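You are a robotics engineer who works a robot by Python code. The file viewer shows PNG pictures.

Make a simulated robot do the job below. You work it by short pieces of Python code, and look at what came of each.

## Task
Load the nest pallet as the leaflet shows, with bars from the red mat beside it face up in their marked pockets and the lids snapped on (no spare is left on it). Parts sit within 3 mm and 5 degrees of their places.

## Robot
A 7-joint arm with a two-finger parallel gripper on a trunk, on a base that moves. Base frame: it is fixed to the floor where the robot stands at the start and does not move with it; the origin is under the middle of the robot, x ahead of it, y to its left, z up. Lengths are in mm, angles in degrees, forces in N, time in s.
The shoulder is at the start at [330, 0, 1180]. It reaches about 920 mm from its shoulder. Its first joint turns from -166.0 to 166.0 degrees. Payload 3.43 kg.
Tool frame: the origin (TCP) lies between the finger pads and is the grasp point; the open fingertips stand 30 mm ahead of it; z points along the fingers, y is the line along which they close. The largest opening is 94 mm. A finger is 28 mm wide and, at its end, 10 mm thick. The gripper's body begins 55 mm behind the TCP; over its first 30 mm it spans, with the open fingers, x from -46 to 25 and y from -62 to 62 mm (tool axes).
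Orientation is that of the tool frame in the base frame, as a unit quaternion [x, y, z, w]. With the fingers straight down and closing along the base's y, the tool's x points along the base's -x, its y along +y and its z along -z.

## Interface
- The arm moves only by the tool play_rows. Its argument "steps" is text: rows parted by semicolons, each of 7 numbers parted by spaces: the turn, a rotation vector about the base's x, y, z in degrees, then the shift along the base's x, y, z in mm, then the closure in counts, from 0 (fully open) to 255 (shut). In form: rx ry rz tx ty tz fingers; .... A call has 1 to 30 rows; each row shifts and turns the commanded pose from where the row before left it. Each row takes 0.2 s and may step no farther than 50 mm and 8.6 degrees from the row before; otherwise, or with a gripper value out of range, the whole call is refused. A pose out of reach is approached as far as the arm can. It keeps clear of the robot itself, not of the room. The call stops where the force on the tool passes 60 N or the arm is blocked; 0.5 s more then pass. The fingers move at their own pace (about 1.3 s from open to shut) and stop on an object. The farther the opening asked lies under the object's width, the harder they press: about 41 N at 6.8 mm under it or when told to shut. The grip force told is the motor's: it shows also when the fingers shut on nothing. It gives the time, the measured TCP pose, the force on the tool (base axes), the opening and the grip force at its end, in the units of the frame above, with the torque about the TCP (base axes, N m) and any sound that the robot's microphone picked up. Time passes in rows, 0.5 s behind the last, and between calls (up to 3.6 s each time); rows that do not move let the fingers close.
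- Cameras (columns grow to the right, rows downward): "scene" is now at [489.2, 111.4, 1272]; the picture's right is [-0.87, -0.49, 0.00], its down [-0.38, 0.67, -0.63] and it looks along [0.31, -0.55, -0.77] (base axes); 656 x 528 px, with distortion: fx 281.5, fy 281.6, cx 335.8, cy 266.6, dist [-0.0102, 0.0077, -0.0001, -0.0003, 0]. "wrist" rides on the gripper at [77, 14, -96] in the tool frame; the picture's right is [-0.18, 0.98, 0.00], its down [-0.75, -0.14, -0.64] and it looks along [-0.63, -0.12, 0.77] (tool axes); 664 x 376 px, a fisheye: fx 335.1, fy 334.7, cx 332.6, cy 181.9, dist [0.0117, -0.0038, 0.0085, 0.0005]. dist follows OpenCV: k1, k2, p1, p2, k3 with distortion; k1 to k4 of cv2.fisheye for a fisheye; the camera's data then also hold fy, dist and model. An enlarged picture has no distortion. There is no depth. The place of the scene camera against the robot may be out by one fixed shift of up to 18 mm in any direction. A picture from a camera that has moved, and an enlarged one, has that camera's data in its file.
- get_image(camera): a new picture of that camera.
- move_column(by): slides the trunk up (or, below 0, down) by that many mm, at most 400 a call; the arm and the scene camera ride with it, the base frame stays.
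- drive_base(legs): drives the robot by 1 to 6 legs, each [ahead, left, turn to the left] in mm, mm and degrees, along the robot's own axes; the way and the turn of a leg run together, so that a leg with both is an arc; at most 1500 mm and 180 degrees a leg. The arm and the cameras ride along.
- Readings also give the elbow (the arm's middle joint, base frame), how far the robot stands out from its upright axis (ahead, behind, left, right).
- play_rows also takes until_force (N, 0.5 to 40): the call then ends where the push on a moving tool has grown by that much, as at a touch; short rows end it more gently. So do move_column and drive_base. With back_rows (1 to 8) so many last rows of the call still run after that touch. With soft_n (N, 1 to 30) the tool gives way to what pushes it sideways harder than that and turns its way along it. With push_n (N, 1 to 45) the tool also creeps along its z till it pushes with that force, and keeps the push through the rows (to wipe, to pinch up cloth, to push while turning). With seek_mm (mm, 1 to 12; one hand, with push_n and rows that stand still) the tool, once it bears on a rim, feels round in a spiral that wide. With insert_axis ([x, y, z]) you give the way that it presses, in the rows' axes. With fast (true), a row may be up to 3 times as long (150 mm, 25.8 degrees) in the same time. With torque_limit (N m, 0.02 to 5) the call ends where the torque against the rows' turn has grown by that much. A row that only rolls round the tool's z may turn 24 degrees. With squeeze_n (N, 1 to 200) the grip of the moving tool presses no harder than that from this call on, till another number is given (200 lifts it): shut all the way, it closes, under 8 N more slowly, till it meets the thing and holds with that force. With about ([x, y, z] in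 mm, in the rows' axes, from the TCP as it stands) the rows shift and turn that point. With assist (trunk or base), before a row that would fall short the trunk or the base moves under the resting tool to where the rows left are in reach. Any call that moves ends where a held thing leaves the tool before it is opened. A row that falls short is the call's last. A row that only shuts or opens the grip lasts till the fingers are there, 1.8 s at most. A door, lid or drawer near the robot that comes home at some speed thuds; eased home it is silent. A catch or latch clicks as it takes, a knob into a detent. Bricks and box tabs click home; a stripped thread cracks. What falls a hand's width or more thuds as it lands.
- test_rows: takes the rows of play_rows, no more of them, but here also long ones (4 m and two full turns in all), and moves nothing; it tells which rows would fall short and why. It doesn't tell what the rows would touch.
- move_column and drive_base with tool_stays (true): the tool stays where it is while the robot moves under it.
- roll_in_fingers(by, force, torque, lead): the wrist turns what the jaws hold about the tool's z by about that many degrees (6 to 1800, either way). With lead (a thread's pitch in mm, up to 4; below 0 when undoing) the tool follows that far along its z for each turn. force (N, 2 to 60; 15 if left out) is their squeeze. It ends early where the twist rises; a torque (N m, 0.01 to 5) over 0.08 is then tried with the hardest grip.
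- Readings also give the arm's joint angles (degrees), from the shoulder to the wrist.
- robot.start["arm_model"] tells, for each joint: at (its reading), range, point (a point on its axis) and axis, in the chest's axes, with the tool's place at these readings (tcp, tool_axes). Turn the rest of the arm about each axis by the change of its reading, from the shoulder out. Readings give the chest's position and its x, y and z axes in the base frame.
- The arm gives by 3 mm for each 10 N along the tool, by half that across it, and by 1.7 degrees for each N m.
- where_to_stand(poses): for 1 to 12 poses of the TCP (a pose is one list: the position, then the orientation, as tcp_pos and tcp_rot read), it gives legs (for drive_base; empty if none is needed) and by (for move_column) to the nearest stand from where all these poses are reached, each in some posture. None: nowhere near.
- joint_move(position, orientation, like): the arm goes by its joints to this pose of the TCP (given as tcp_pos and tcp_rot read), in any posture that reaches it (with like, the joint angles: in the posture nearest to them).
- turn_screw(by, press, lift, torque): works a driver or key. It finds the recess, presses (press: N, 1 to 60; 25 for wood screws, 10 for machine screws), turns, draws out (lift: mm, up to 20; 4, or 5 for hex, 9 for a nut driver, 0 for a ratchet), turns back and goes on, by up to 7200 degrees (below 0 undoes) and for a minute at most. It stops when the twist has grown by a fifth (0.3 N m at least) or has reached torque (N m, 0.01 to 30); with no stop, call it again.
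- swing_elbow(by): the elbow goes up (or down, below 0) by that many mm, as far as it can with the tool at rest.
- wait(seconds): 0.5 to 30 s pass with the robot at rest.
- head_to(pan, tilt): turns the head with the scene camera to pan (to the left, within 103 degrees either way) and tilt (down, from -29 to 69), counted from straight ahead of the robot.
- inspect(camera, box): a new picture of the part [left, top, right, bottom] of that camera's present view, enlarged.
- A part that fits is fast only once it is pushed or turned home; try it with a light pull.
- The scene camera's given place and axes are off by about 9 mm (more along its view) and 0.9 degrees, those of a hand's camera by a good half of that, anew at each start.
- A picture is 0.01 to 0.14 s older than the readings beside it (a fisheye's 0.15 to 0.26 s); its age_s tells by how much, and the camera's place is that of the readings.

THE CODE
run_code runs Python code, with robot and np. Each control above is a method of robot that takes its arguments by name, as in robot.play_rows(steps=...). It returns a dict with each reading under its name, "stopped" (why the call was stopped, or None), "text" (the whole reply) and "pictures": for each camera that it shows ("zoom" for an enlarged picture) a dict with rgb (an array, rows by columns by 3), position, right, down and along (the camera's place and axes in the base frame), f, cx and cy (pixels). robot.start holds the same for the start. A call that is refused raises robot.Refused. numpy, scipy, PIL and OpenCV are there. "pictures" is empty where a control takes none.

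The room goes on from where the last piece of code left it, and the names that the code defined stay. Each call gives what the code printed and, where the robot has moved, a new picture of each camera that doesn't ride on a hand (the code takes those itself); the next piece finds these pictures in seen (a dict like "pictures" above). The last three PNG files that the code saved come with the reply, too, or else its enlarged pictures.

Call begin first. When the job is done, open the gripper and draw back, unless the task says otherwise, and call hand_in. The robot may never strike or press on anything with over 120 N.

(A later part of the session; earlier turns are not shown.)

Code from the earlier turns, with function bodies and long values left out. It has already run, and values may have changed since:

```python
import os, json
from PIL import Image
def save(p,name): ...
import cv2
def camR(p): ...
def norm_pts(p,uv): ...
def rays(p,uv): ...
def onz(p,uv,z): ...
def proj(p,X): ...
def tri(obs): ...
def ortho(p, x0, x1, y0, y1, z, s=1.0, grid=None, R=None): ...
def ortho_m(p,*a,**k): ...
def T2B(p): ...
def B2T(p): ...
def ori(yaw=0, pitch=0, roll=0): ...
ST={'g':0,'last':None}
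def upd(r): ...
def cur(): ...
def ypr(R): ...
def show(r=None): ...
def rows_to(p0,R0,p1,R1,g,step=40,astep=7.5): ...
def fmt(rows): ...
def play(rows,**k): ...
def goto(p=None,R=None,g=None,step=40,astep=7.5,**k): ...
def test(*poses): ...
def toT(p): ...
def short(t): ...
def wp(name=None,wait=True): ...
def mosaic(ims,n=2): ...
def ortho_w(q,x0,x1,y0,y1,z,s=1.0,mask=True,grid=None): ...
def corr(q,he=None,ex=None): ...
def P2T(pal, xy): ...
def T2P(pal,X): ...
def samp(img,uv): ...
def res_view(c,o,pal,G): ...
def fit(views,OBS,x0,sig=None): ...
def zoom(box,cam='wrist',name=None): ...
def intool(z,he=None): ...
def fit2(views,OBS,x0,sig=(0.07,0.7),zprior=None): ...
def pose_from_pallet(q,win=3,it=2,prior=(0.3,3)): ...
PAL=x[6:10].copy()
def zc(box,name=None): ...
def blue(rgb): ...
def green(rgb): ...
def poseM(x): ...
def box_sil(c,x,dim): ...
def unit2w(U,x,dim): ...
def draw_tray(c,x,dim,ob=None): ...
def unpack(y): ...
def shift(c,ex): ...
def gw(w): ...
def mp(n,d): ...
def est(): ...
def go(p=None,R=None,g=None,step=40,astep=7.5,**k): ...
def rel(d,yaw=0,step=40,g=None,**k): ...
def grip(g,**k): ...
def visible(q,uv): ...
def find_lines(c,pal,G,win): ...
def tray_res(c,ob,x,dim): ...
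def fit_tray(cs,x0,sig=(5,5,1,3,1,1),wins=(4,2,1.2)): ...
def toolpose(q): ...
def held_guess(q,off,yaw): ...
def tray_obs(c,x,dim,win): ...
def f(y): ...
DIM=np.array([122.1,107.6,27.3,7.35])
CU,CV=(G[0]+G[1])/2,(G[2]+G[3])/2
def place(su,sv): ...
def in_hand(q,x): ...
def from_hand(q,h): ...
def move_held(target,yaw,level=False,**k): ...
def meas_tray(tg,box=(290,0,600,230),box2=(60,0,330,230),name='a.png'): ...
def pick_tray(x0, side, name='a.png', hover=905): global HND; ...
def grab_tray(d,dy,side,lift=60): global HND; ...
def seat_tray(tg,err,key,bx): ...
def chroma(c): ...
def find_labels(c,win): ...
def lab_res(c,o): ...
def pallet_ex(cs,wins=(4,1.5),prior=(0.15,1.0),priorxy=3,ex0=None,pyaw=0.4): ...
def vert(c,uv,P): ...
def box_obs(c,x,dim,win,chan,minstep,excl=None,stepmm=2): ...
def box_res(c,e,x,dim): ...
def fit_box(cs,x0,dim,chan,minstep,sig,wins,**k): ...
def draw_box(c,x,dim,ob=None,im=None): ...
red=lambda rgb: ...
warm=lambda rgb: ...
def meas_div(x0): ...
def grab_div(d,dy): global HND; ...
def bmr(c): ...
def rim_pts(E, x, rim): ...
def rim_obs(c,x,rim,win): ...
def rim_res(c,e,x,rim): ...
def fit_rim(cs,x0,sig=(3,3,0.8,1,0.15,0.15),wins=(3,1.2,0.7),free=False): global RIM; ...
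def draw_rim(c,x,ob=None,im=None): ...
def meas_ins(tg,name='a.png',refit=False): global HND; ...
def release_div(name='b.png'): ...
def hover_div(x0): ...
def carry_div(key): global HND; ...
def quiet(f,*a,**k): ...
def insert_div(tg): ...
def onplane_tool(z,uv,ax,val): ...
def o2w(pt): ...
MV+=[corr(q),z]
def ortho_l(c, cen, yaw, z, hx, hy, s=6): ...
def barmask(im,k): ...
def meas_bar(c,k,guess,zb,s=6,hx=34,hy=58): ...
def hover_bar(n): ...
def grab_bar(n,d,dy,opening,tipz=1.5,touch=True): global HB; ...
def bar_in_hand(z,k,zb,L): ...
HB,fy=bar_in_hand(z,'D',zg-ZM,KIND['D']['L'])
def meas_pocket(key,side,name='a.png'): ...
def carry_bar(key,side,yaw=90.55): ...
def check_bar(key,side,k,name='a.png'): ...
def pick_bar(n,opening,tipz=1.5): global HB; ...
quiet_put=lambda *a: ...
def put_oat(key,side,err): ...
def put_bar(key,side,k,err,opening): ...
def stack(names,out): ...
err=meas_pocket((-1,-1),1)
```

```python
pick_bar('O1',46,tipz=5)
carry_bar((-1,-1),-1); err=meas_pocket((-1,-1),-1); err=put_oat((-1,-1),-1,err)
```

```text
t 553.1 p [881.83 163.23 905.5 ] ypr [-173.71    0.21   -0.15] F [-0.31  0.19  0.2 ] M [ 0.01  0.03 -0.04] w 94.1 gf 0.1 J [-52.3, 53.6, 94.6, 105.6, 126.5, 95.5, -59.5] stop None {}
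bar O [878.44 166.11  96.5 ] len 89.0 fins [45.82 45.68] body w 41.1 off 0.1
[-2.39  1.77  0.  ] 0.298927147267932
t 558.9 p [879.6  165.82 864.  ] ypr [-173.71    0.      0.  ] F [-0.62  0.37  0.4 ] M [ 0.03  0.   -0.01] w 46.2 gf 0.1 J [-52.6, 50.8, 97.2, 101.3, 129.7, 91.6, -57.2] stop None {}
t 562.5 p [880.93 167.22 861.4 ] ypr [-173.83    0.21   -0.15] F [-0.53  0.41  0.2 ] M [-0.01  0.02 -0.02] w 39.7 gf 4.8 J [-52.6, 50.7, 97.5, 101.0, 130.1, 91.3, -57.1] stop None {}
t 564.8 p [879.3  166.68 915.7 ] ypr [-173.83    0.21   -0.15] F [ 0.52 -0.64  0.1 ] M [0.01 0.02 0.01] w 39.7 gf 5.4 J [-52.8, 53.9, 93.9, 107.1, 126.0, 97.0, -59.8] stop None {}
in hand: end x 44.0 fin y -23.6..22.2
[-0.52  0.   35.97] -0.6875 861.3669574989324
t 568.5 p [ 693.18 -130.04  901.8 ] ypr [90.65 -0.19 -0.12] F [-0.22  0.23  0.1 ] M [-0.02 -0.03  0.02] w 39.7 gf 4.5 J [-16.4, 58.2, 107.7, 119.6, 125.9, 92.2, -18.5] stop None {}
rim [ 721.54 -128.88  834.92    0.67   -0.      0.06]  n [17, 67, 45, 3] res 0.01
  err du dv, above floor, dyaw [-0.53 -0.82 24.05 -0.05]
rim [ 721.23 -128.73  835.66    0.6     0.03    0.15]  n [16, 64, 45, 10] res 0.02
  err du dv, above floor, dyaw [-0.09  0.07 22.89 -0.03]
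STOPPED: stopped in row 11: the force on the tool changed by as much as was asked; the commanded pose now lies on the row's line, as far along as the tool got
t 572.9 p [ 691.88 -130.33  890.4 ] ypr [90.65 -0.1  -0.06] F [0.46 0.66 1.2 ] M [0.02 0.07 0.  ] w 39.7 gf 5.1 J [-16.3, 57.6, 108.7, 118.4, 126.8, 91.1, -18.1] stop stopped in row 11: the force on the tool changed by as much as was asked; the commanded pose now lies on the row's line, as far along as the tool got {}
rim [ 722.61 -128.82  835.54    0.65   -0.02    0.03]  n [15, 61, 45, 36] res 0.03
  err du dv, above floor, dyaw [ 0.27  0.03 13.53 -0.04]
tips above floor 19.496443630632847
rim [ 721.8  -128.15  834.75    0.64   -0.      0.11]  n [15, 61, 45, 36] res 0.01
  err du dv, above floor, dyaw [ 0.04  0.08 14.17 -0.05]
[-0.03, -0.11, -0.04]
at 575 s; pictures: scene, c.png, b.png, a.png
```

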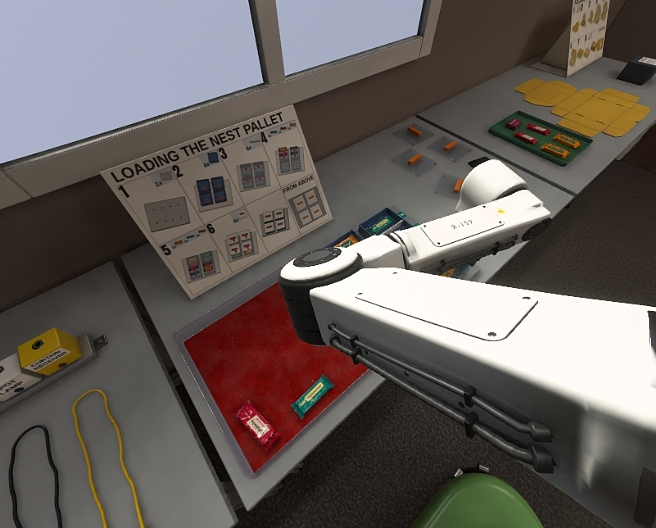

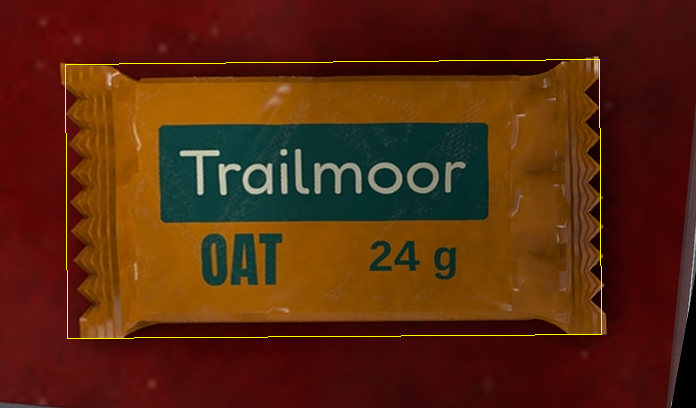

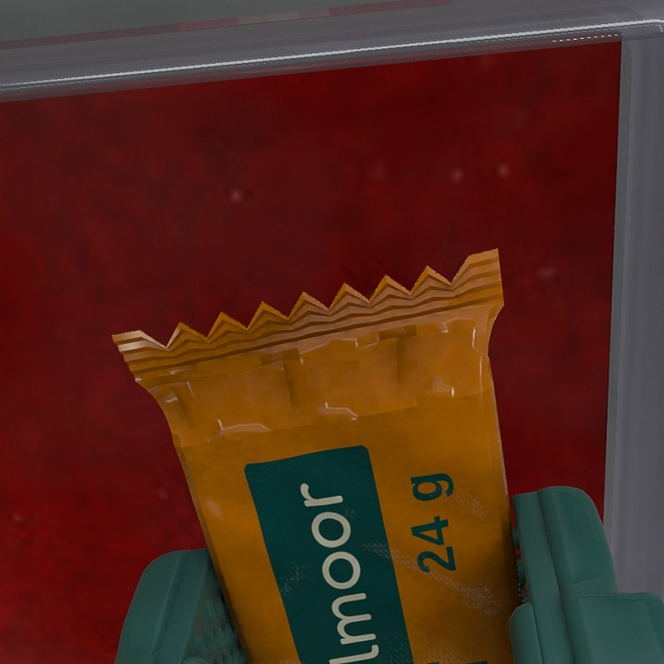

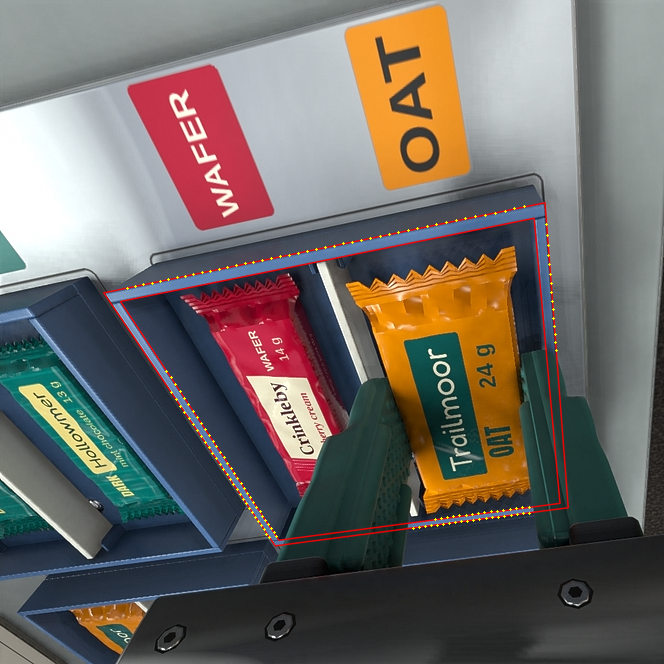

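```python
grip(gw(46)); rel([0,0,20],step=6); grip(0); check_bar((-1,-1),-1,'O','c.png')
CONT={((1,1),1):'O',((1,1),-1):'W',((-1,1),1):'W',((-1,1),-1):'D',((1,-1),1):'D',((1,-1),-1):'D',((-1,-1),1):'W',((-1,-1),-1):'O'}
go([740,-130,960],ori(45,10)); tiles={}
for key in ((-1,-1),(-1,1),(1,1),(1,-1)):
    tg=place(*key); P=[tg[0]+42,tg[1]-15,965]; t=test((P,ori(0,22))); assert t.startswith('every'),t
    go(P,ori(0,22)); q=wp(); z=zc((205,0,445,150)); cz=corr(q)
    x,obs=quiet(fit_rim,[z],np.r_[tg[:2],tg[2]+1,PAL[3],0,0]); R,t=poseM(x); print(key,'tray',x[:4],'cam',z['position'])
    for side in (1,-1):
        Pk=R@[side*30.1,0,0]+t; b,L,im=quiet(meas_bar,z,CONT[key,side],np.r_[Pk[:2],x[3]],x[2]+DIM[3]-0.5,hx=29)
        print('   ',CONT[key,side],b-np.r_[Pk[:2],x[3]],round(L,1))
    tiles[key]=ortho_l(z,x,x[3],x[2]+14,72,64,4.5)
Image.fromarray(mosaic([tiles[1,1],tiles[1,-1],tiles[-1,1],tiles[-1,-1]])).save('a.png'); os.remove('c.png')
```

```text
bar O [ 692.23 -130.44    0.77] len 88.7 fins [45.34 45.17] body w 40.2 off 0.2
  bar off its pocket centre by [ 0.05 -0.92  0.17]
(-1, -1) tray [ 724.01 -129.22  834.88    0.58] cam [ 730.07 -128.81 1090.13]
    W [ 0.25 -3.83 -0.06] 88.3
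    O [-0.89 -3.68  0.01] 87.7
(-1, 1) tray [721.42   2.49 834.45   0.44] cam [ 726.58    3.51 1088.82]
    W [ 0.19 -3.    0.12] 88.4
    D [-0.77 -2.64  0.19] 82.0
(1, 1) tray [869.62   3.61 834.24   0.85] cam [ 873.48    6.08 1087.91]
    O [ 0.86 -2.13 -0.12] 87.7
    W [-0.64 -1.73 -0.46] 87.8
(1, -1) tray [ 871.09 -127.94  835.05    0.72] cam [ 874.96 -127.32 1090.23]
    D [ 0.61 -1.59  0.37] 81.8
    D [-0.79 -0.71  0.43] 82.3
at 589 s; pictures: scene, a.png
```

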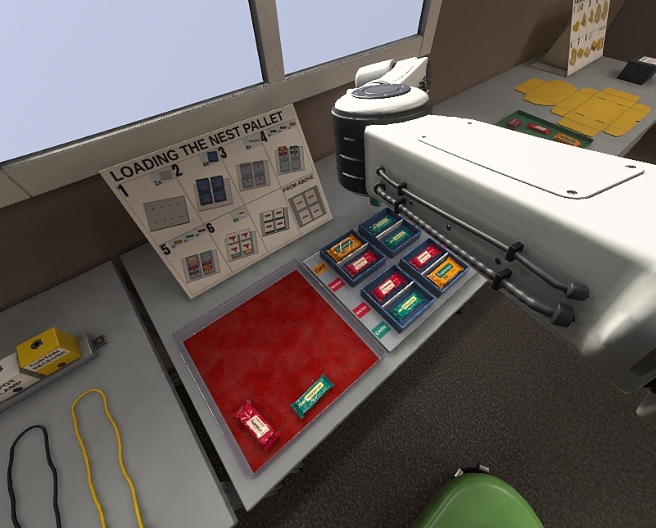

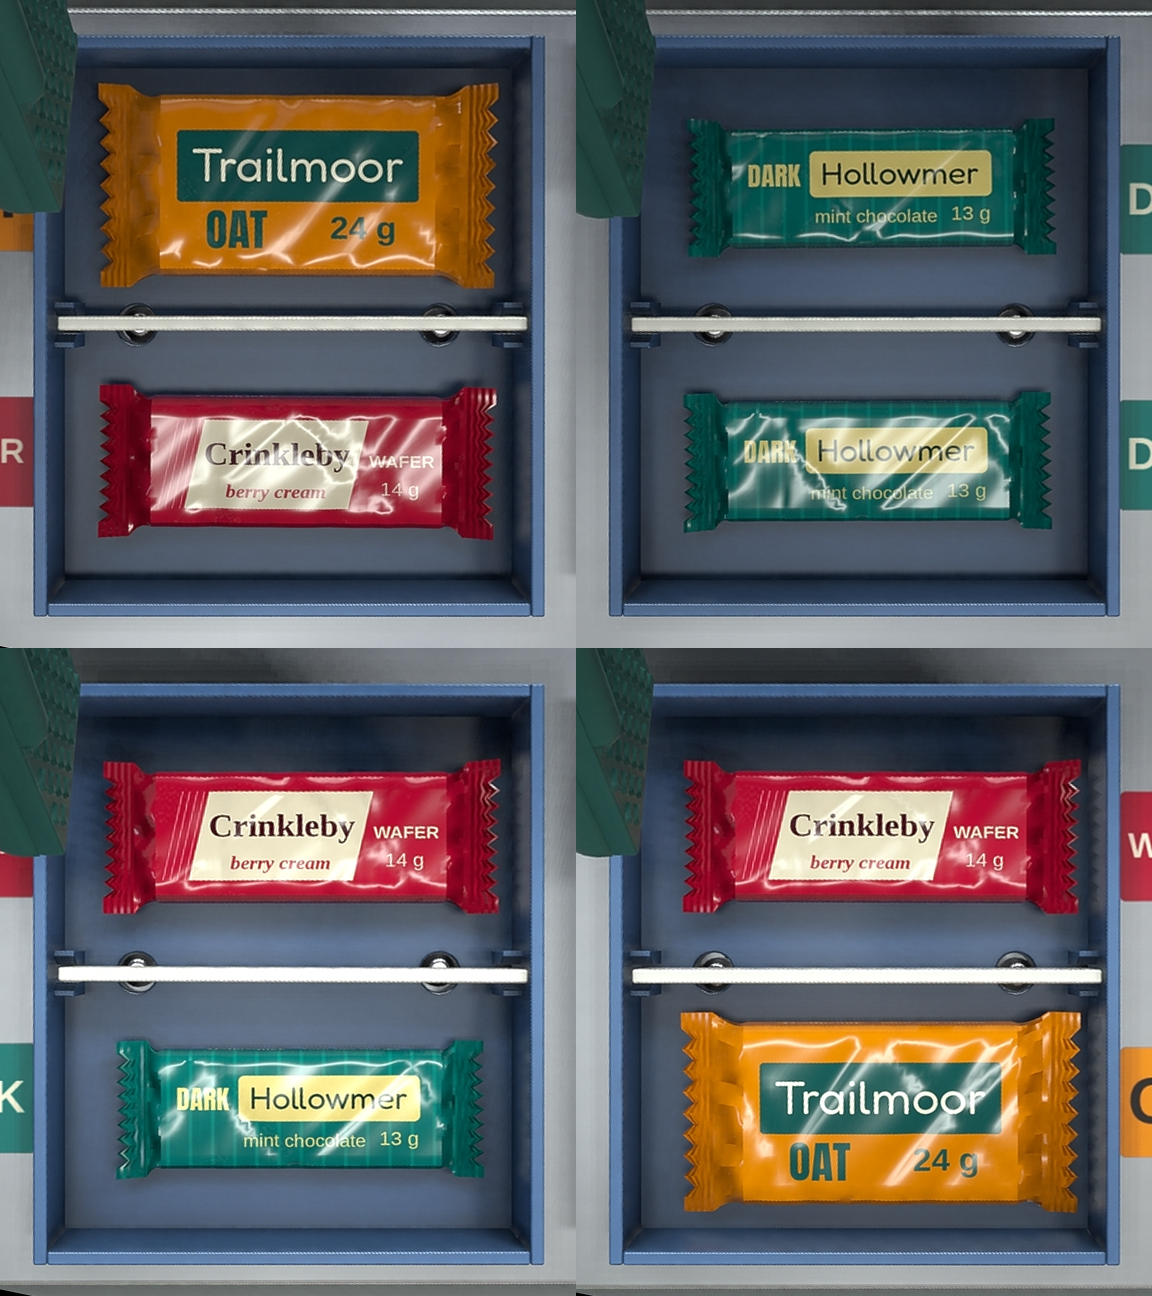

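```python
OFF={}
def overhead(key):
    tg=place(*key); P=[tg[0]+38,tg[1]-15,965]; p,R=est()
    if p[2]<925: rel([0,0,930-p[2]],step=20)
    go(P,ori(0,22),g=0); q=wp(); z=zc((205,0,445,150))
    x,obs=quiet(fit_rim,[z],np.r_[tg[:2],tg[2]+1,PAL[3],0,0]); R,t=poseM(x)
    for side in (1,-1):
        Pk=R@[side*30.1,0,0]+t; k=CONT[key,side]; b,L,im=quiet(meas_bar,z,k,np.r_[Pk[:2],x[3]],x[2]+DIM[3]+{'D':3,'W':5,'O':5.5}[k],hx=29)
        OFF[key,side]=b-np.r_[Pk[:2],x[3]]+[0,0.25,0]; print('   ',key,side,k,OFF[key,side],round(L,1))
    tiles[key]=ortho_l(z,x,x[3],x[2]+14,72,64,4.5); return z,x
def nudge(key,side,d):
    tg=P2T(PAL,[key[0]*CU+side*30.1,key[1]*CV])[0]-[d[0],d[1],0]; p,R=est()
    go([tg[0],tg[1],max(p[2],915)],ori(90.5),g=gw(5)); go([tg[0],tg[1],897],ori(90.5),step=10)
    r=rel([0,0,-22],step=1.2,until_force=2.5); print('bar top at',est()[0][2]-30); assert r['stopped']
    g=ST['g']; dd=T2B([d[0],d[1],0]); n=4
    r=play([[0,0,0,0,0,-0.7,g],[0,0,0,0,0,0,g]]+[[0,0,0,*(dd/n),g]]*n+[[0,0,0,0,0,0,g]]*2); show()
    rel([0,0,4],step=1.5); rel([0,0,30],step=15)
nudge((-1,-1),-1,[0.6,3.7]); overhead((-1,-1)); Image.fromarray(tiles[-1,-1]).save('a.png')
```

```text
STOPPED: stopped in row 13: the force on the tool changed by as much as was asked; the commanded pose now lies on the row's line, as far along as the tool got
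bar top at 855.7647933196582
t 599.4 p [ 692.79 -131.78  884.8 ] ypr [90.65 -0.16  0.03] F [-0.49  0.32  0.3 ] M [ 0.01 -0.04  0.03] w 6.1 gf 0.0 J [-13.6, 65.5, 114.1, 117.8, 123.0, 82.4, -22.8] stop None {}
    (-1, -1) 1 W [-0.25 -3.57 -0.06] 86.3
    (-1, -1) -1 O [ 0.12  0.44 -0.06] 85.3
at 605 s; pictures: scene, a.png
```

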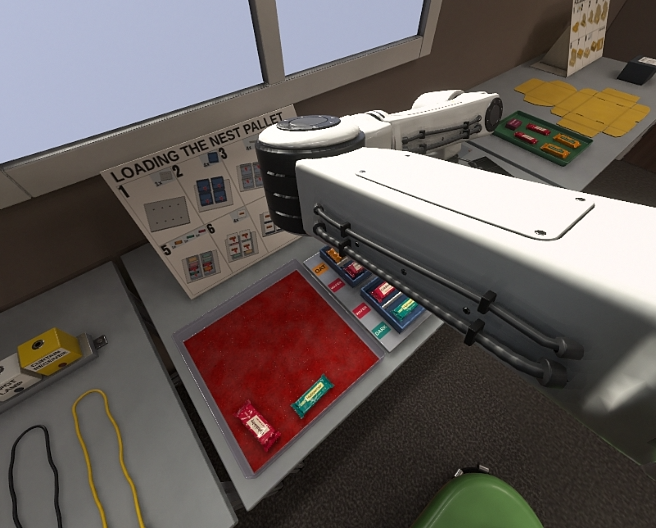

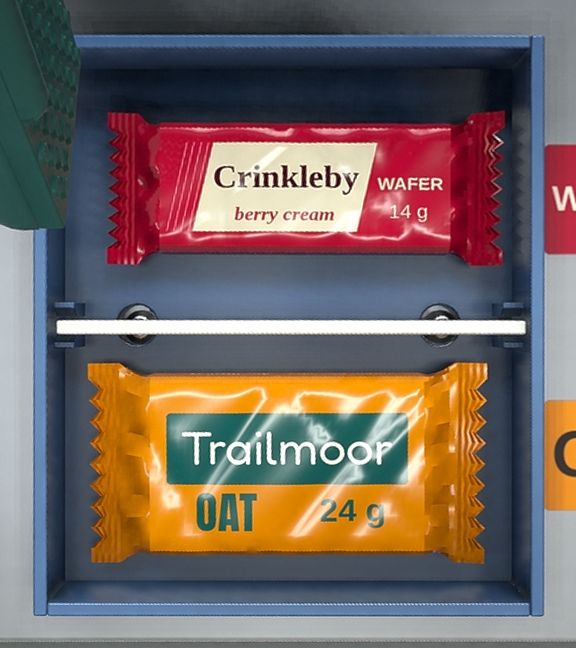

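```python
nudge((-1,-1),1,[0,3.4]); overhead((-1,-1))
nudge((-1,1),1,[0,2.6]); nudge((-1,1),-1,[0.2,2.3]); overhead((-1,1))
nudge((1,1),1,[-0.3,1.8]); nudge((1,1),-1,[0.1,1.4]); overhead((1,1))
nudge((1,-1),1,[0,1.3]); overhead((1,-1))
Image.fromarray(cv2.resize(mosaic([tiles[1,1],tiles[1,-1],tiles[-1,1],tiles[-1,-1]]),None,fx=0.75,fy=0.75,interpolation=cv2.INTER_AREA)).save('a.png')
```

```text
STOPPED: stopped in row 14: the force on the tool changed by as much as was asked; the commanded pose now lies on the row's line, as far along as the tool got
bar top at 853.4466633655711
t 615.7 p [ 753.18 -129.34  882.7 ] ypr [90.49  0.    0.  ] F [-0.96 -1.23  2.3 ] M [-0.07 -0.02 -0.02] w 6.3 gf 0.1 J [-12.5, 70.1, 113.4, 109.5, 117.2, 76.2, -15.3] stop None {}
    (-1, -1) 1 W [-0.4  -1.61  0.12] 86.4
    (-1, -1) -1 O [ 0.13  0.44 -0.06] 85.3
STOPPED: stopped in row 14: the force on the tool changed by as much as was asked; the commanded pose now lies on the row's line, as far along as the tool got
bar top at 853.1472823396133
t 632.8 p [751.69   2.02 883.7 ] ypr [90.49  0.06 -0.1 ] F [-0.7  -1.33  1.2 ] M [ 0.01 -0.    0.03] w 6.7 gf 0.1 J [-33.4, 72.9, 121.9, 122.6, 122.7, 74.4, -9.3] stop None {}
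STOPPED: stopped in row 17: the force on the tool changed by as much as was asked; the commanded pose now lies on the row's line, as far along as the tool got
bar top at 848.9456771147075
t 641.7 p [692.58  -1.25 878.5 ] ypr [90.24  0.16 -0.04] F [ 0.28 -1.75  2.9 ] M [0.01 0.08 0.01] w 6.7 gf 0.1 J [-34.2, 70.9, 127.3, 130.3, 129.7, 76.9, -17.9] stop None {}
    (-1, 1) 1 W [-0.65 -1.59  0.12] 86.4
    (-1, 1) -1 D [-0.24 -0.57  0.13] 81.0
STOPPED: stopped in row 12: the force on the tool changed by as much as was asked; the commanded pose now lies on the row's line, as far along as the tool got
bar top at 855.1465241225553
t 658.5 p [899.12   1.84 886.1 ] ypr [90.49  0.28 -0.23] F [ 0.04 -0.31  2.6 ] M [ 0.06  0.06 -0.01] w 5.1 gf 0.1 J [-22.5, 81.1, 118.6, 96.0, 103.3, 62.7, 10.3] stop None {}
STOPPED: stopped in row 13: the force on the tool changed by as much as was asked; the commanded pose now lies on the row's line, as far along as the tool got
bar top at 854.1822695685864
t 667.2 p [837.09   2.39 884.8 ] ypr [90.33  0.    0.  ] F [ 0.28 -1.53  3.3 ] M [-0.06 -0.03  0.02] w 5.2 gf 0.1 J [-26.0, 81.5, 121.9, 108.4, 109.9, 63.3, -0.3] stop None {}
    (1, 1) 1 O [-1.08 -0.31 -0.12] 85.5
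    (1, 1) -1 W [ 0.21 -1.33 -0.09] 85.9
STOPPED: stopped in row 19: the force on the tool changed by as much as was asked; the commanded pose now lies on the row's line, as far along as the tool got
bar top at 847.9428475447469
t 685.3 p [ 900.44 -129.38  878.6 ] ypr [90.4   0.1   0.06] F [-0.86 -0.74  0.7 ] M [-0.02  0.01 -0.04] w 5.3 gf 0.1 J [-1.9, 81.5, 118.9, 80.4, 94.2, 60.2, 7.6] stop None {}
    (1, -1) 1 D [-0.37 -0.7   0.31] 80.7
    (1, -1) -1 D [-0.26 -0.42  0.39] 81.2
at 692 s; pictures: scene, a.png
```

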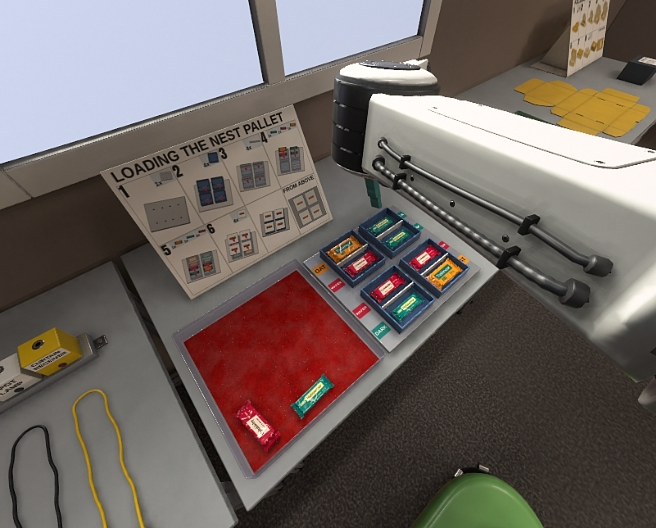

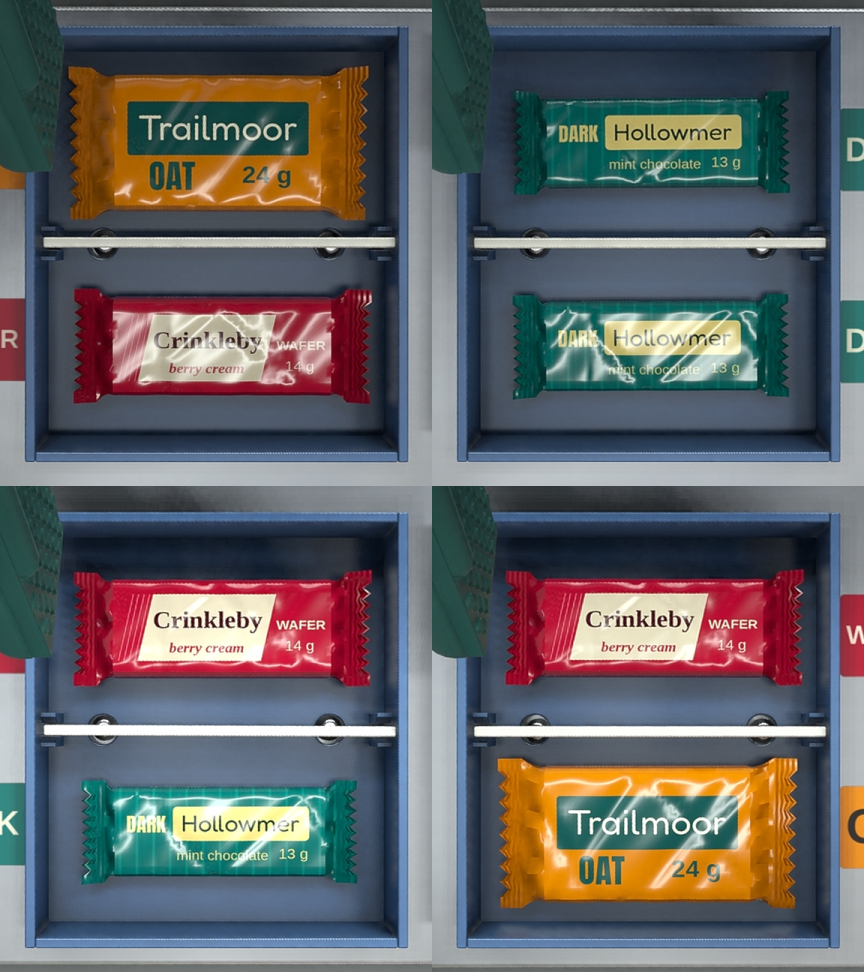

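```python
quiet(nudge,(1,1),-1,[0,2.3]); overhead((1,1))
quiet(nudge,(-1,1),1,[0.6,2.6]); overhead((-1,1))
quiet(nudge,(-1,-1),1,[0.3,2.6]); overhead((-1,-1)); show()
```

```text
(1, 1) 1 O [-1.03 -0.26 -0.06] 85.6
    (1, 1) -1 W [ 0.4  -1.32 -0.06] 85.8
    (-1, 1) 1 W [-0.18 -1.66  0.31] 86.3
    (-1, 1) -1 D [-0.2  -0.59  0.19] 80.9
    (-1, -1) 1 W [-0.23 -1.62  0.13] 86.3
    (-1, -1) -1 O [ 0.12  0.44 -0.06] 85.3
t 742.6 p [ 760.32 -145.76  964.5 ] ypr [ 0.2  21.96 -0.07] F [-0.32 -0.49 -0.2 ] M [ 0.04 -0.01  0.01] w 93.8 gf 0.1 J [-6.4, 88.0, 109.6, 99.8, 72.1, 70.4, 92.6] stop None {}
at 743 s; pictures: scene, 1354_zoom.png, 1371_zoom.png, 1388_zoom.png
```

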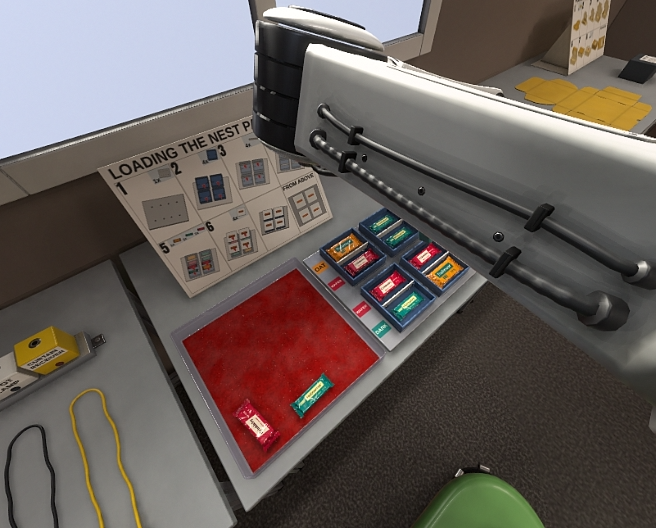

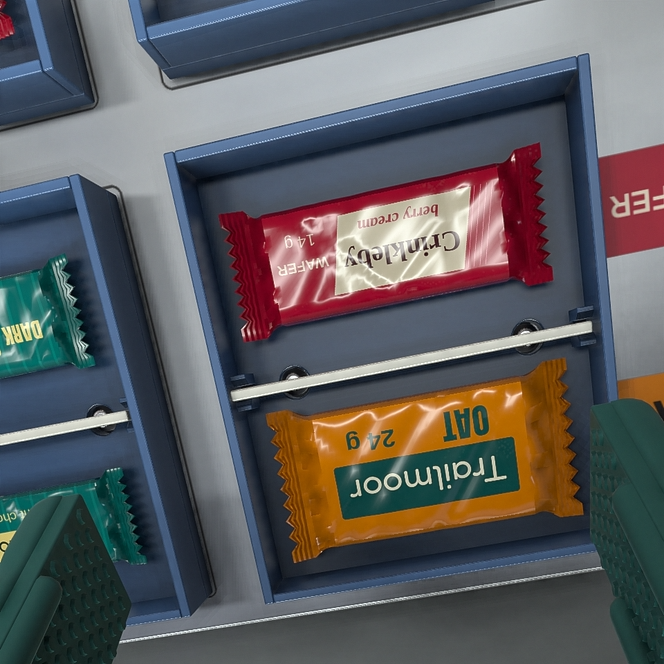

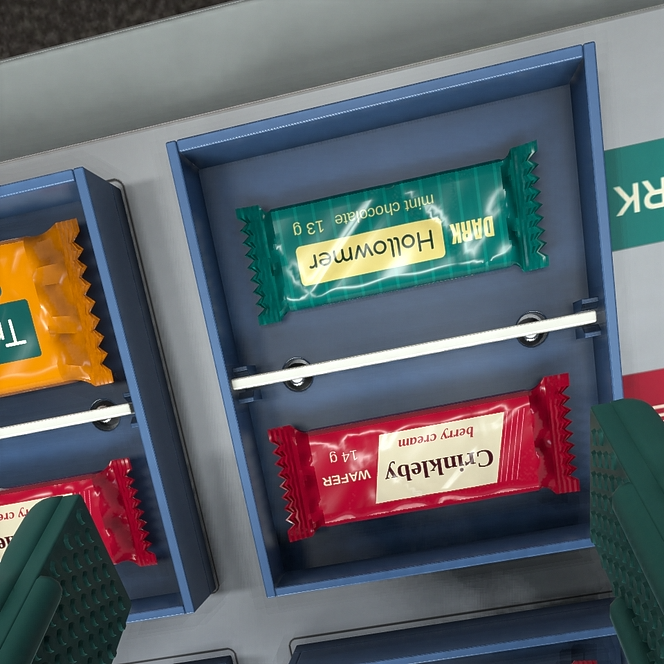

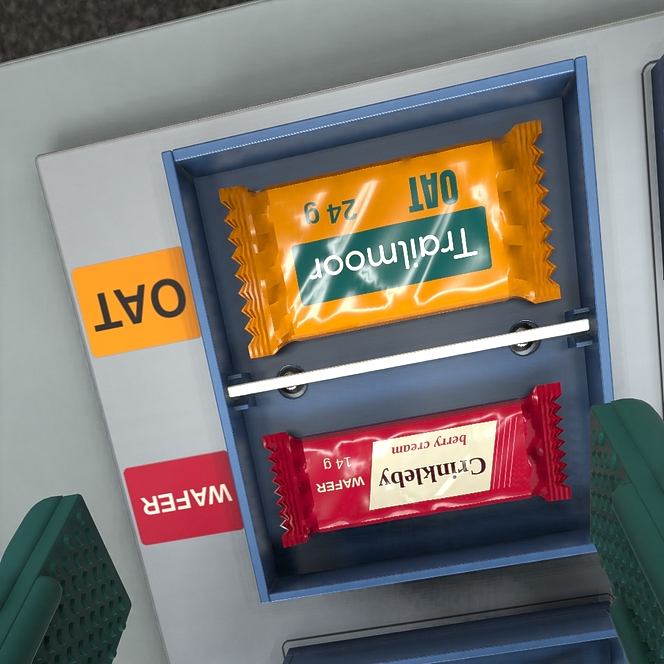

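```python
key,side=(-1,-1),1
tg=P2T(PAL,[key[0]*CU+side*30.1,key[1]*CV])[0]
go([tg[0],tg[1]-2,930],ori(90.5),g=gw(5)); go([tg[0],tg[1]-2,897],ori(90.5),step=10)
r=rel([0,0,-22],step=1.2,until_force=2.5); print('bar top at',est()[0][2]-30)
def snap():
    r=upd(robot.wait(seconds=1.5)); z=zoom((250,10,400,120)); print(B2T(r['mean force']),B2T(r['tcp_pos'])); return z['rgb'][60:460,100:560]
ims=[snap()]
rel([0,0,-0.6]); ims.append(snap())
rel([0,2,0],step=0.5); ims.append(snap())
rel([0,1,0],step=0.5); ims.append(snap())
Image.fromarray(mosaic(ims)).save('a.png')
```

```text
STOPPED: stopped in row 13: the force on the tool changed by as much as was asked; the commanded pose now lies on the row's line, as far along as the tool got
bar top at 852.9323768248189
[-0.18  0.01  1.29] [ 754.54 -131.02  883.2 ]
[-0.06 -0.3   1.2 ] [ 754.54 -131.02  883.2 ]
[-0.25 -0.16  1.18] [ 753.97 -130.07  883.8 ]
[-0.22 -0.5   1.38] [ 753.55 -128.72  883.6 ]
at 759 s; pictures: scene, a.png
```

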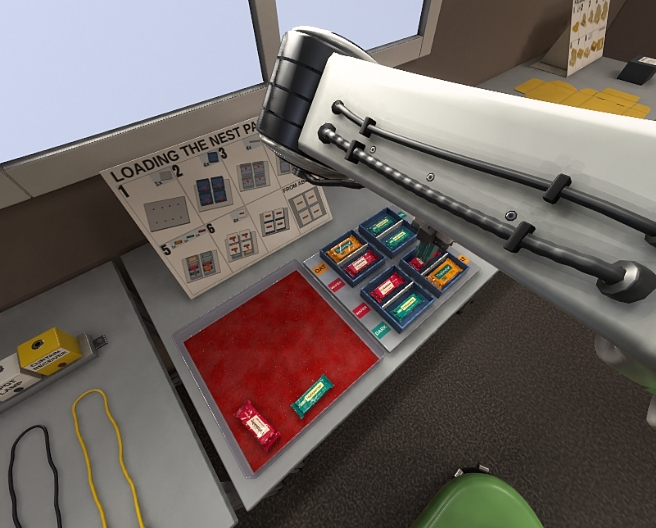

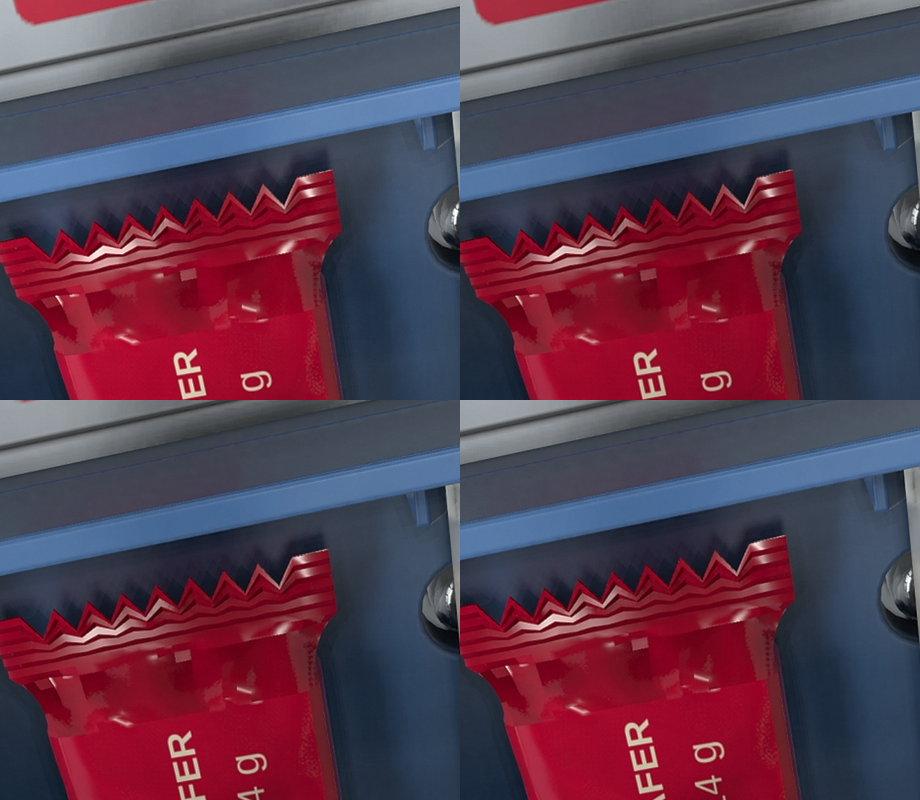

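```python
rel([0,0,20],step=7)
def regrip(key,side,off):
    global HB
    HB=np.array([0,0,33.]); tg=P2T(PAL,[key[0]*CU+side*30.1,key[1]*CV])[0]; p,R=est()
    go([tg[0],tg[1],max(p[2],905)],ori(90.55),g=gw(33.5)); go([tg[0],tg[1],897],ori(90.55),step=8)
    mp_=lambda: quiet(meas_pocket,key,side)
    for i in range(3):
        err=mp_()
        if abs(err[0])<0.6: break
        rel([err[0]*.8,err[1]*.8,0],err[3]*.7)
    r=rel([0,0,10-err[2]],step=2,until_force=3); assert not r['stopped']; err=mp_()
    r=rel([err[0]*.8,0,1.5-err[2]],step=2,until_force=3); err=mp_(); print('at',err); show(); assert err[2]<7
    grip(255,squeeze_n=6); upd(robot.wait(seconds=0.5)); e0=mp_(); show()
    rel([0,0,2.5],step=1.3); want=np.array([0,e0[1]+off[1]])
    for i in range(3):
        e=mp_(); dd=e[:2]-want; print('  to shift',dd,B2T(ST['last']['wrist_force']))
        if abs(dd).max()<0.45: break
        rel([dd[0]*.8,dd[1]*.8,0])
    r=rel([0,0,-7],step=1,until_force=3); show(); print(mp_())
    grip(gw(33)); rel([0,0,30],step=6); overhead(key)
regrip((-1,-1),1,OFF[(-1,-1),1])
```

```text
at [-0.08  0.65  1.32  0.04]
t 766.7 p [ 752.54 -130.08  875.5 ] ypr [90.49  0.19  0.12] F [ 0.21 -0.9   0.2 ] M [0.01 0.   0.  ] w 33.1 gf 0.0 J [-4.1, 86.1, 127.8, 109.6, 108.9, 56.3, -23.5] stop None {}
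t 769.8 p [ 752.14 -130.16  875.8 ] ypr [90.49  0.19  0.12] F [ 0.51 -1.08  0.8 ] M [ 0.04 -0.01  0.01] w 28.6 gf 4.5 J [-4.1, 86.1, 127.8, 109.7, 108.9, 56.3, -23.5] stop None {}
  to shift [-0.24  1.49] [-0.16  0.81 -0.2 ]
  to shift [0.33 0.84] [-0.31 -0.04  0.1 ]
  to shift [ 0.25 -0.58] [ 0.18 -0.14  0.5 ]
STOPPED: stopped in row 5: the force on the tool changed by as much as was asked; the commanded pose now lies on the row's line, as far along as the tool got
t 774.7 p [ 753.02 -128.53  875.7 ] ypr [90.49  0.19  0.12] F [-0.65  0.91  1.6 ] M [ 0.02  0.02 -0.03] w 28.6 gf 5.1 J [-4.3, 86.1, 127.8, 109.8, 108.9, 56.3, -23.4] stop stopped in row 5: the force on the tool changed by as much as was asked; the commanded pose now lies on the row's line, as far along as the tool got {}
[-0.32 -0.58  1.65  0.05]
    (-1, -1) 1 W [-0.34  0.16  0.24] 86.3
    (-1, -1) -1 O [ 0.12  0.44 -0.06] 85.3
at 782 s; pictures: scene, a.png
```

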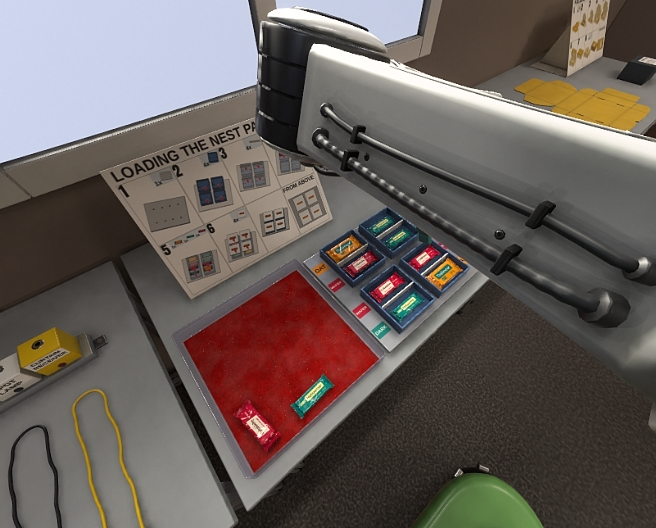

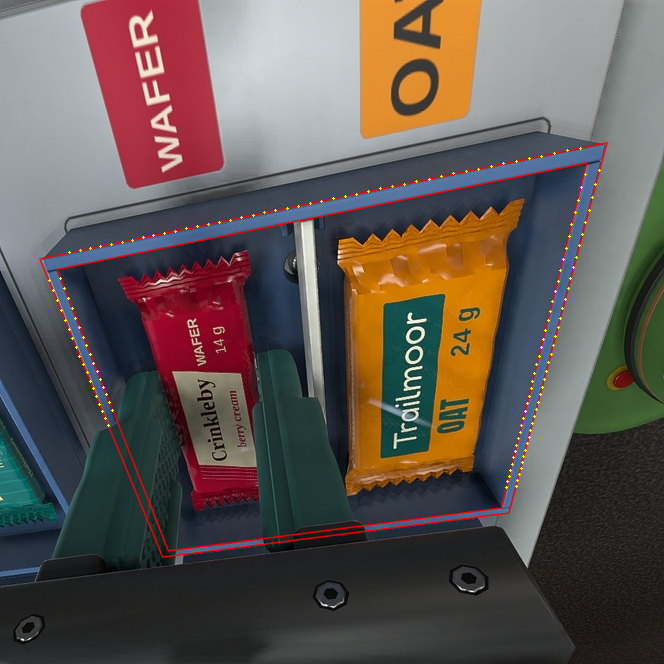

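```python
regrip((-1,1),1,OFF[(-1,1),1])
regrip((1,1),-1,OFF[(1,1),-1]); os.remove('a.png')
Image.fromarray(cv2.resize(mosaic([tiles[1,1],tiles[1,-1],tiles[-1,1],tiles[-1,-1]]),None,fx=0.6,fy=0.6,interpolation=cv2.INTER_AREA)).save('a.png')
```

```text
at [-0.    0.99  2.17  0.24]
t 792.3 p [750.3    1.69 876.6 ] ypr [90.49 -0.12  0.19] F [ 0.39 -0.59 -0.4 ] M [-0.01 -0.    0.  ] w 32.7 gf 0.0 J [-24.0, 87.4, 132.7, 122.8, 118.7, 57.1, -19.2] stop None {}
t 794.5 p [750.84   1.73 876.9 ] ypr [90.49 -0.03  0.25] F [-0.03  0.54 -0.2 ] M [0.   0.01 0.  ] w 28.4 gf 5.4 J [-24.0, 87.5, 132.6, 122.8, 118.6, 57.1, -19.1] stop None {}
  to shift [-0.66  1.63] [-0.63 -0.08 -0.1 ]
  to shift [0.01 0.92] [-0.41 -0.53 -0.5 ]
  to shift [0.58 0.29] [ 0.22 -0.   -0.4 ]
STOPPED: stopped in row 4: the force on the tool changed by as much as was asked; the commanded pose now lies on the row's line, as far along as the tool got
t 799.3 p [751.93   2.69 877.1 ] ypr [90.49 -0.03  0.25] F [-0.29 -1.02  1.2 ] M [0.04 0.04 0.02] w 28.4 gf 5.3 J [-24.3, 87.5, 132.7, 122.9, 118.7, 57.0, -19.0] stop stopped in row 4: the force on the tool changed by as much as was asked; the commanded pose now lies on the row's line, as far along as the tool got {}
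[-0.52 -1.18  2.39  0.21]
    (-1, 1) 1 W [ 0.41  0.5  -0.  ] 86.5
    (-1, 1) -1 D [-0.2  -0.58  0.07] 81.0
at [ 0.36 -0.04  1.85  0.09]
t 817.3 p [837.44   3.99 876.1 ] ypr [90.81  0.22 -0.13] F [ 0.28  0.58 -0.2 ] M [-0.01 -0.02 -0.01] w 34.6 gf 0.0 J [-21.1, 87.8, 130.0, 107.7, 107.0, 52.9, -4.1] stop None {}
t 820.3 p [837.92   3.67 876.3 ] ypr [90.81  0.16 -0.03] F [-0.89  0.24  1.6 ] M [ 0.01 -0.02  0.  ] w 28.4 gf 5.2 J [-21.1, 87.8, 129.9, 107.5, 106.8, 53.0, -3.9] stop None {}
  to shift [0.3  1.23] [ 0.4  -0.14  0.1 ]
  to shift [0.05 0.58] [-0.31  0.19  0.5 ]
  to shift [0.02 0.58] [ 0.67 -0.24 -0.8 ]
STOPPED: stopped in row 4: the force on the tool changed by as much as was asked; the commanded pose now lies on the row's line, as far along as the tool got
t 825.4 p [839.6   4.8 876.7] ypr [90.81  0.16 -0.03] F [ 0.22 -0.23  2.  ] M [0.01 0.02 0.04] w 28.4 gf 4.8 J [-21.3, 87.8, 130.0, 107.6, 106.9, 52.9, -3.9] stop stopped in row 4: the force on the tool changed by as much as was asked; the commanded pose now lies on the row's line, as far along as the tool got {}
[ 0.02 -1.19  1.92  0.05]
    (1, 1) 1 O [-0.99 -0.35  0.  ] 85.5
    (1, 1) -1 W [-0.84  0.63  0.12] 85.8
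at 833 s; pictures: scene, a.png
```

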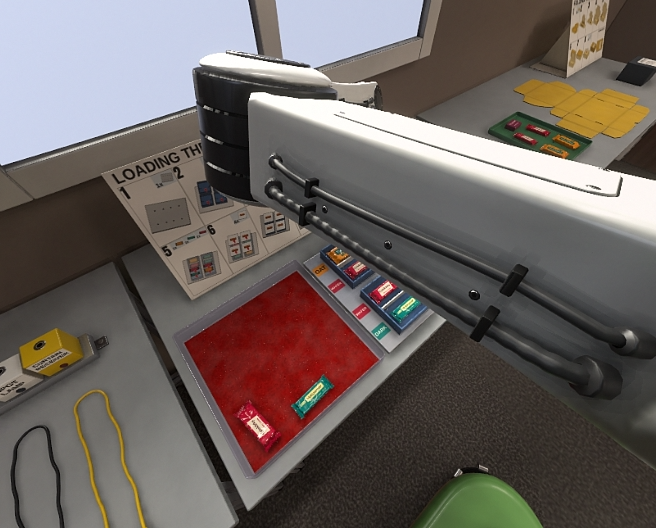

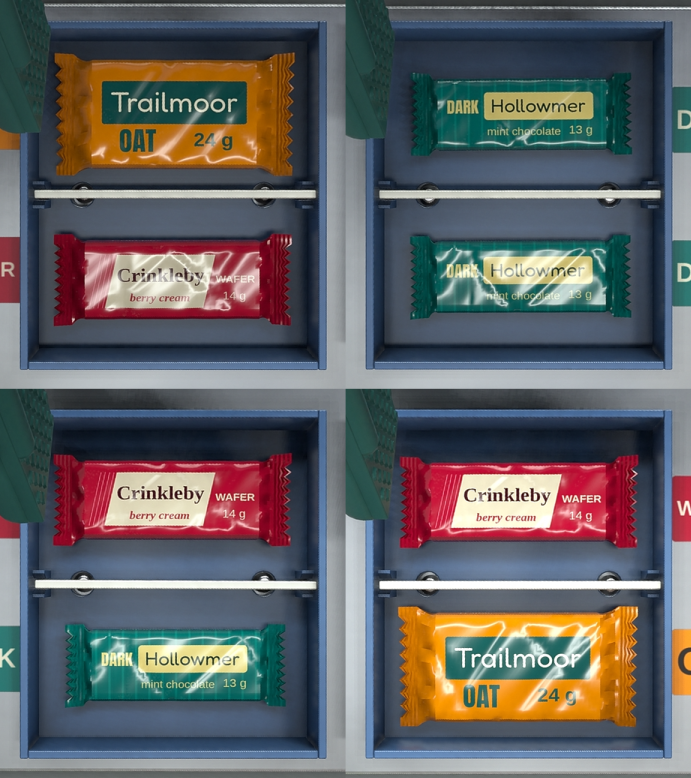

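```python
go([880,-20,975],ori(0,20))
r=upd(robot.drive_base(legs=[[50,-410,0]])); show(); print(r['robot x, y, heading'],B2T(r['chest position']),B2T(r['elbow']))
q=wp('a.png'); l1=zc((180,0,500,200),'b.png'); LV=[corr(q),l1]
```

```text
t 835.9 p [ 927.88 -427.08  975.3 ] ypr [ 0.18 19.95  0.02] F [ 0.05  0.13 -0.6 ] M [-0.04  0.01 -0.01] w 94.1 gf 0.1 J [-17.1, 88.4, 110.1, 88.0, 71.6, 77.2, 114.0] stop None {}
[-3.5, -274.6, -25.6] [ 444.36 -248.08 1325.2 ] [ 807.66 -171.55 1302.6 ]
at 836 s; pictures: scene, a.png, b.png
```

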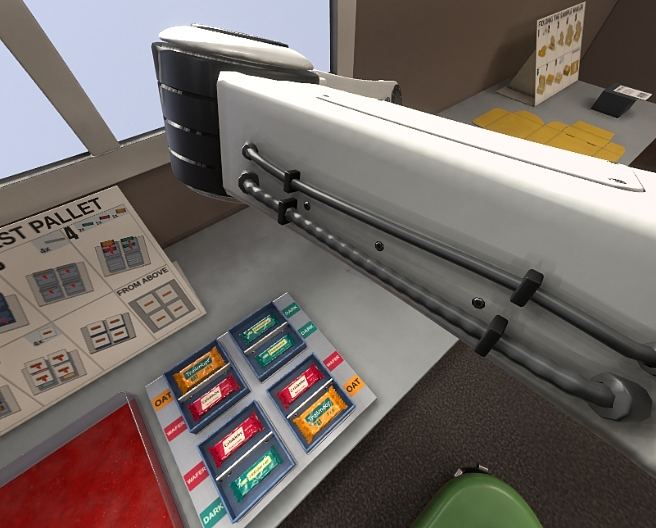

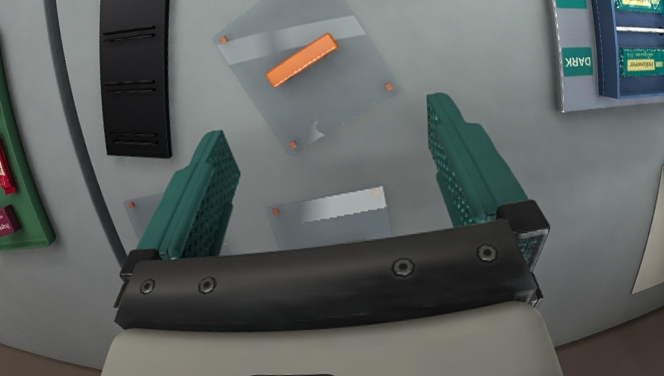

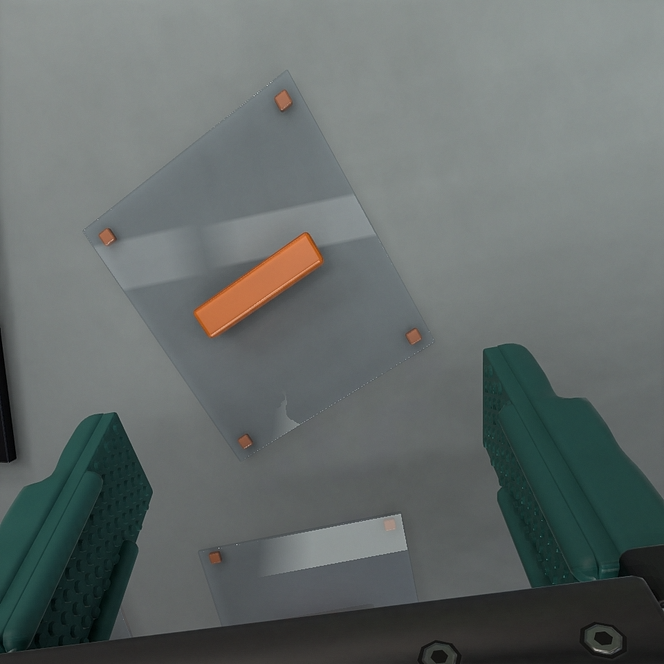

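```python
lug=onz(l1,[(283,100),(107,237),(245,441),(414,336)],823); print(lug, np.linalg.norm(lug-np.roll(lug,1,0),axis=1))
cor=onz(l1,[(288,70),(83,231),(242,462),(433,343)],825); print(cor, np.linalg.norm(cor-np.roll(cor,1,0),axis=1))
cen=lug.mean(0); d=(lug[0]+lug[3]-lug[1]-lug[2]); yaw=np.degrees(np.arctan2(d[1],d[0]))-90; print(cen,yaw)
go([cen[0],cen[1],940],ori(60,10)); go([cen[0],cen[1],905],ori(90+yaw),g=gw(40)); q=wp(); show(); l2=zc((160,0,490,220),'a.png'); l3=zc((255,30,395,170),'b.png')
```

```text
[[ 809.53 -425.03  823.  ]
 [ 845.65 -512.36  823.  ]
 [ 946.57 -470.69  823.  ]
 [ 910.69 -383.09  823.  ]] [109.51  94.51 109.18  94.67]
[[ 800.51 -421.02  825.  ]
 [ 841.72 -521.58  825.  ]
 [ 956.4  -474.01  825.  ]
 [ 915.02 -375.15  825.  ]] [123.35 108.68 124.15 107.17]
[ 878.11 -447.79  823.  ] 22.371524846452473
t 841.9 p [ 879.29 -449.71  906.2 ] ypr [112.32  -0.25  -0.24] F [-1.07  0.16  0.6 ] M [-0.03 -0.01 -0.02] w 71.4 gf 0.1 J [-18.3, 86.7, 123.0, 108.6, 105.4, 60.5, -28.0] stop None {}
at 843 s; pictures: scene, a.png, b.png
```

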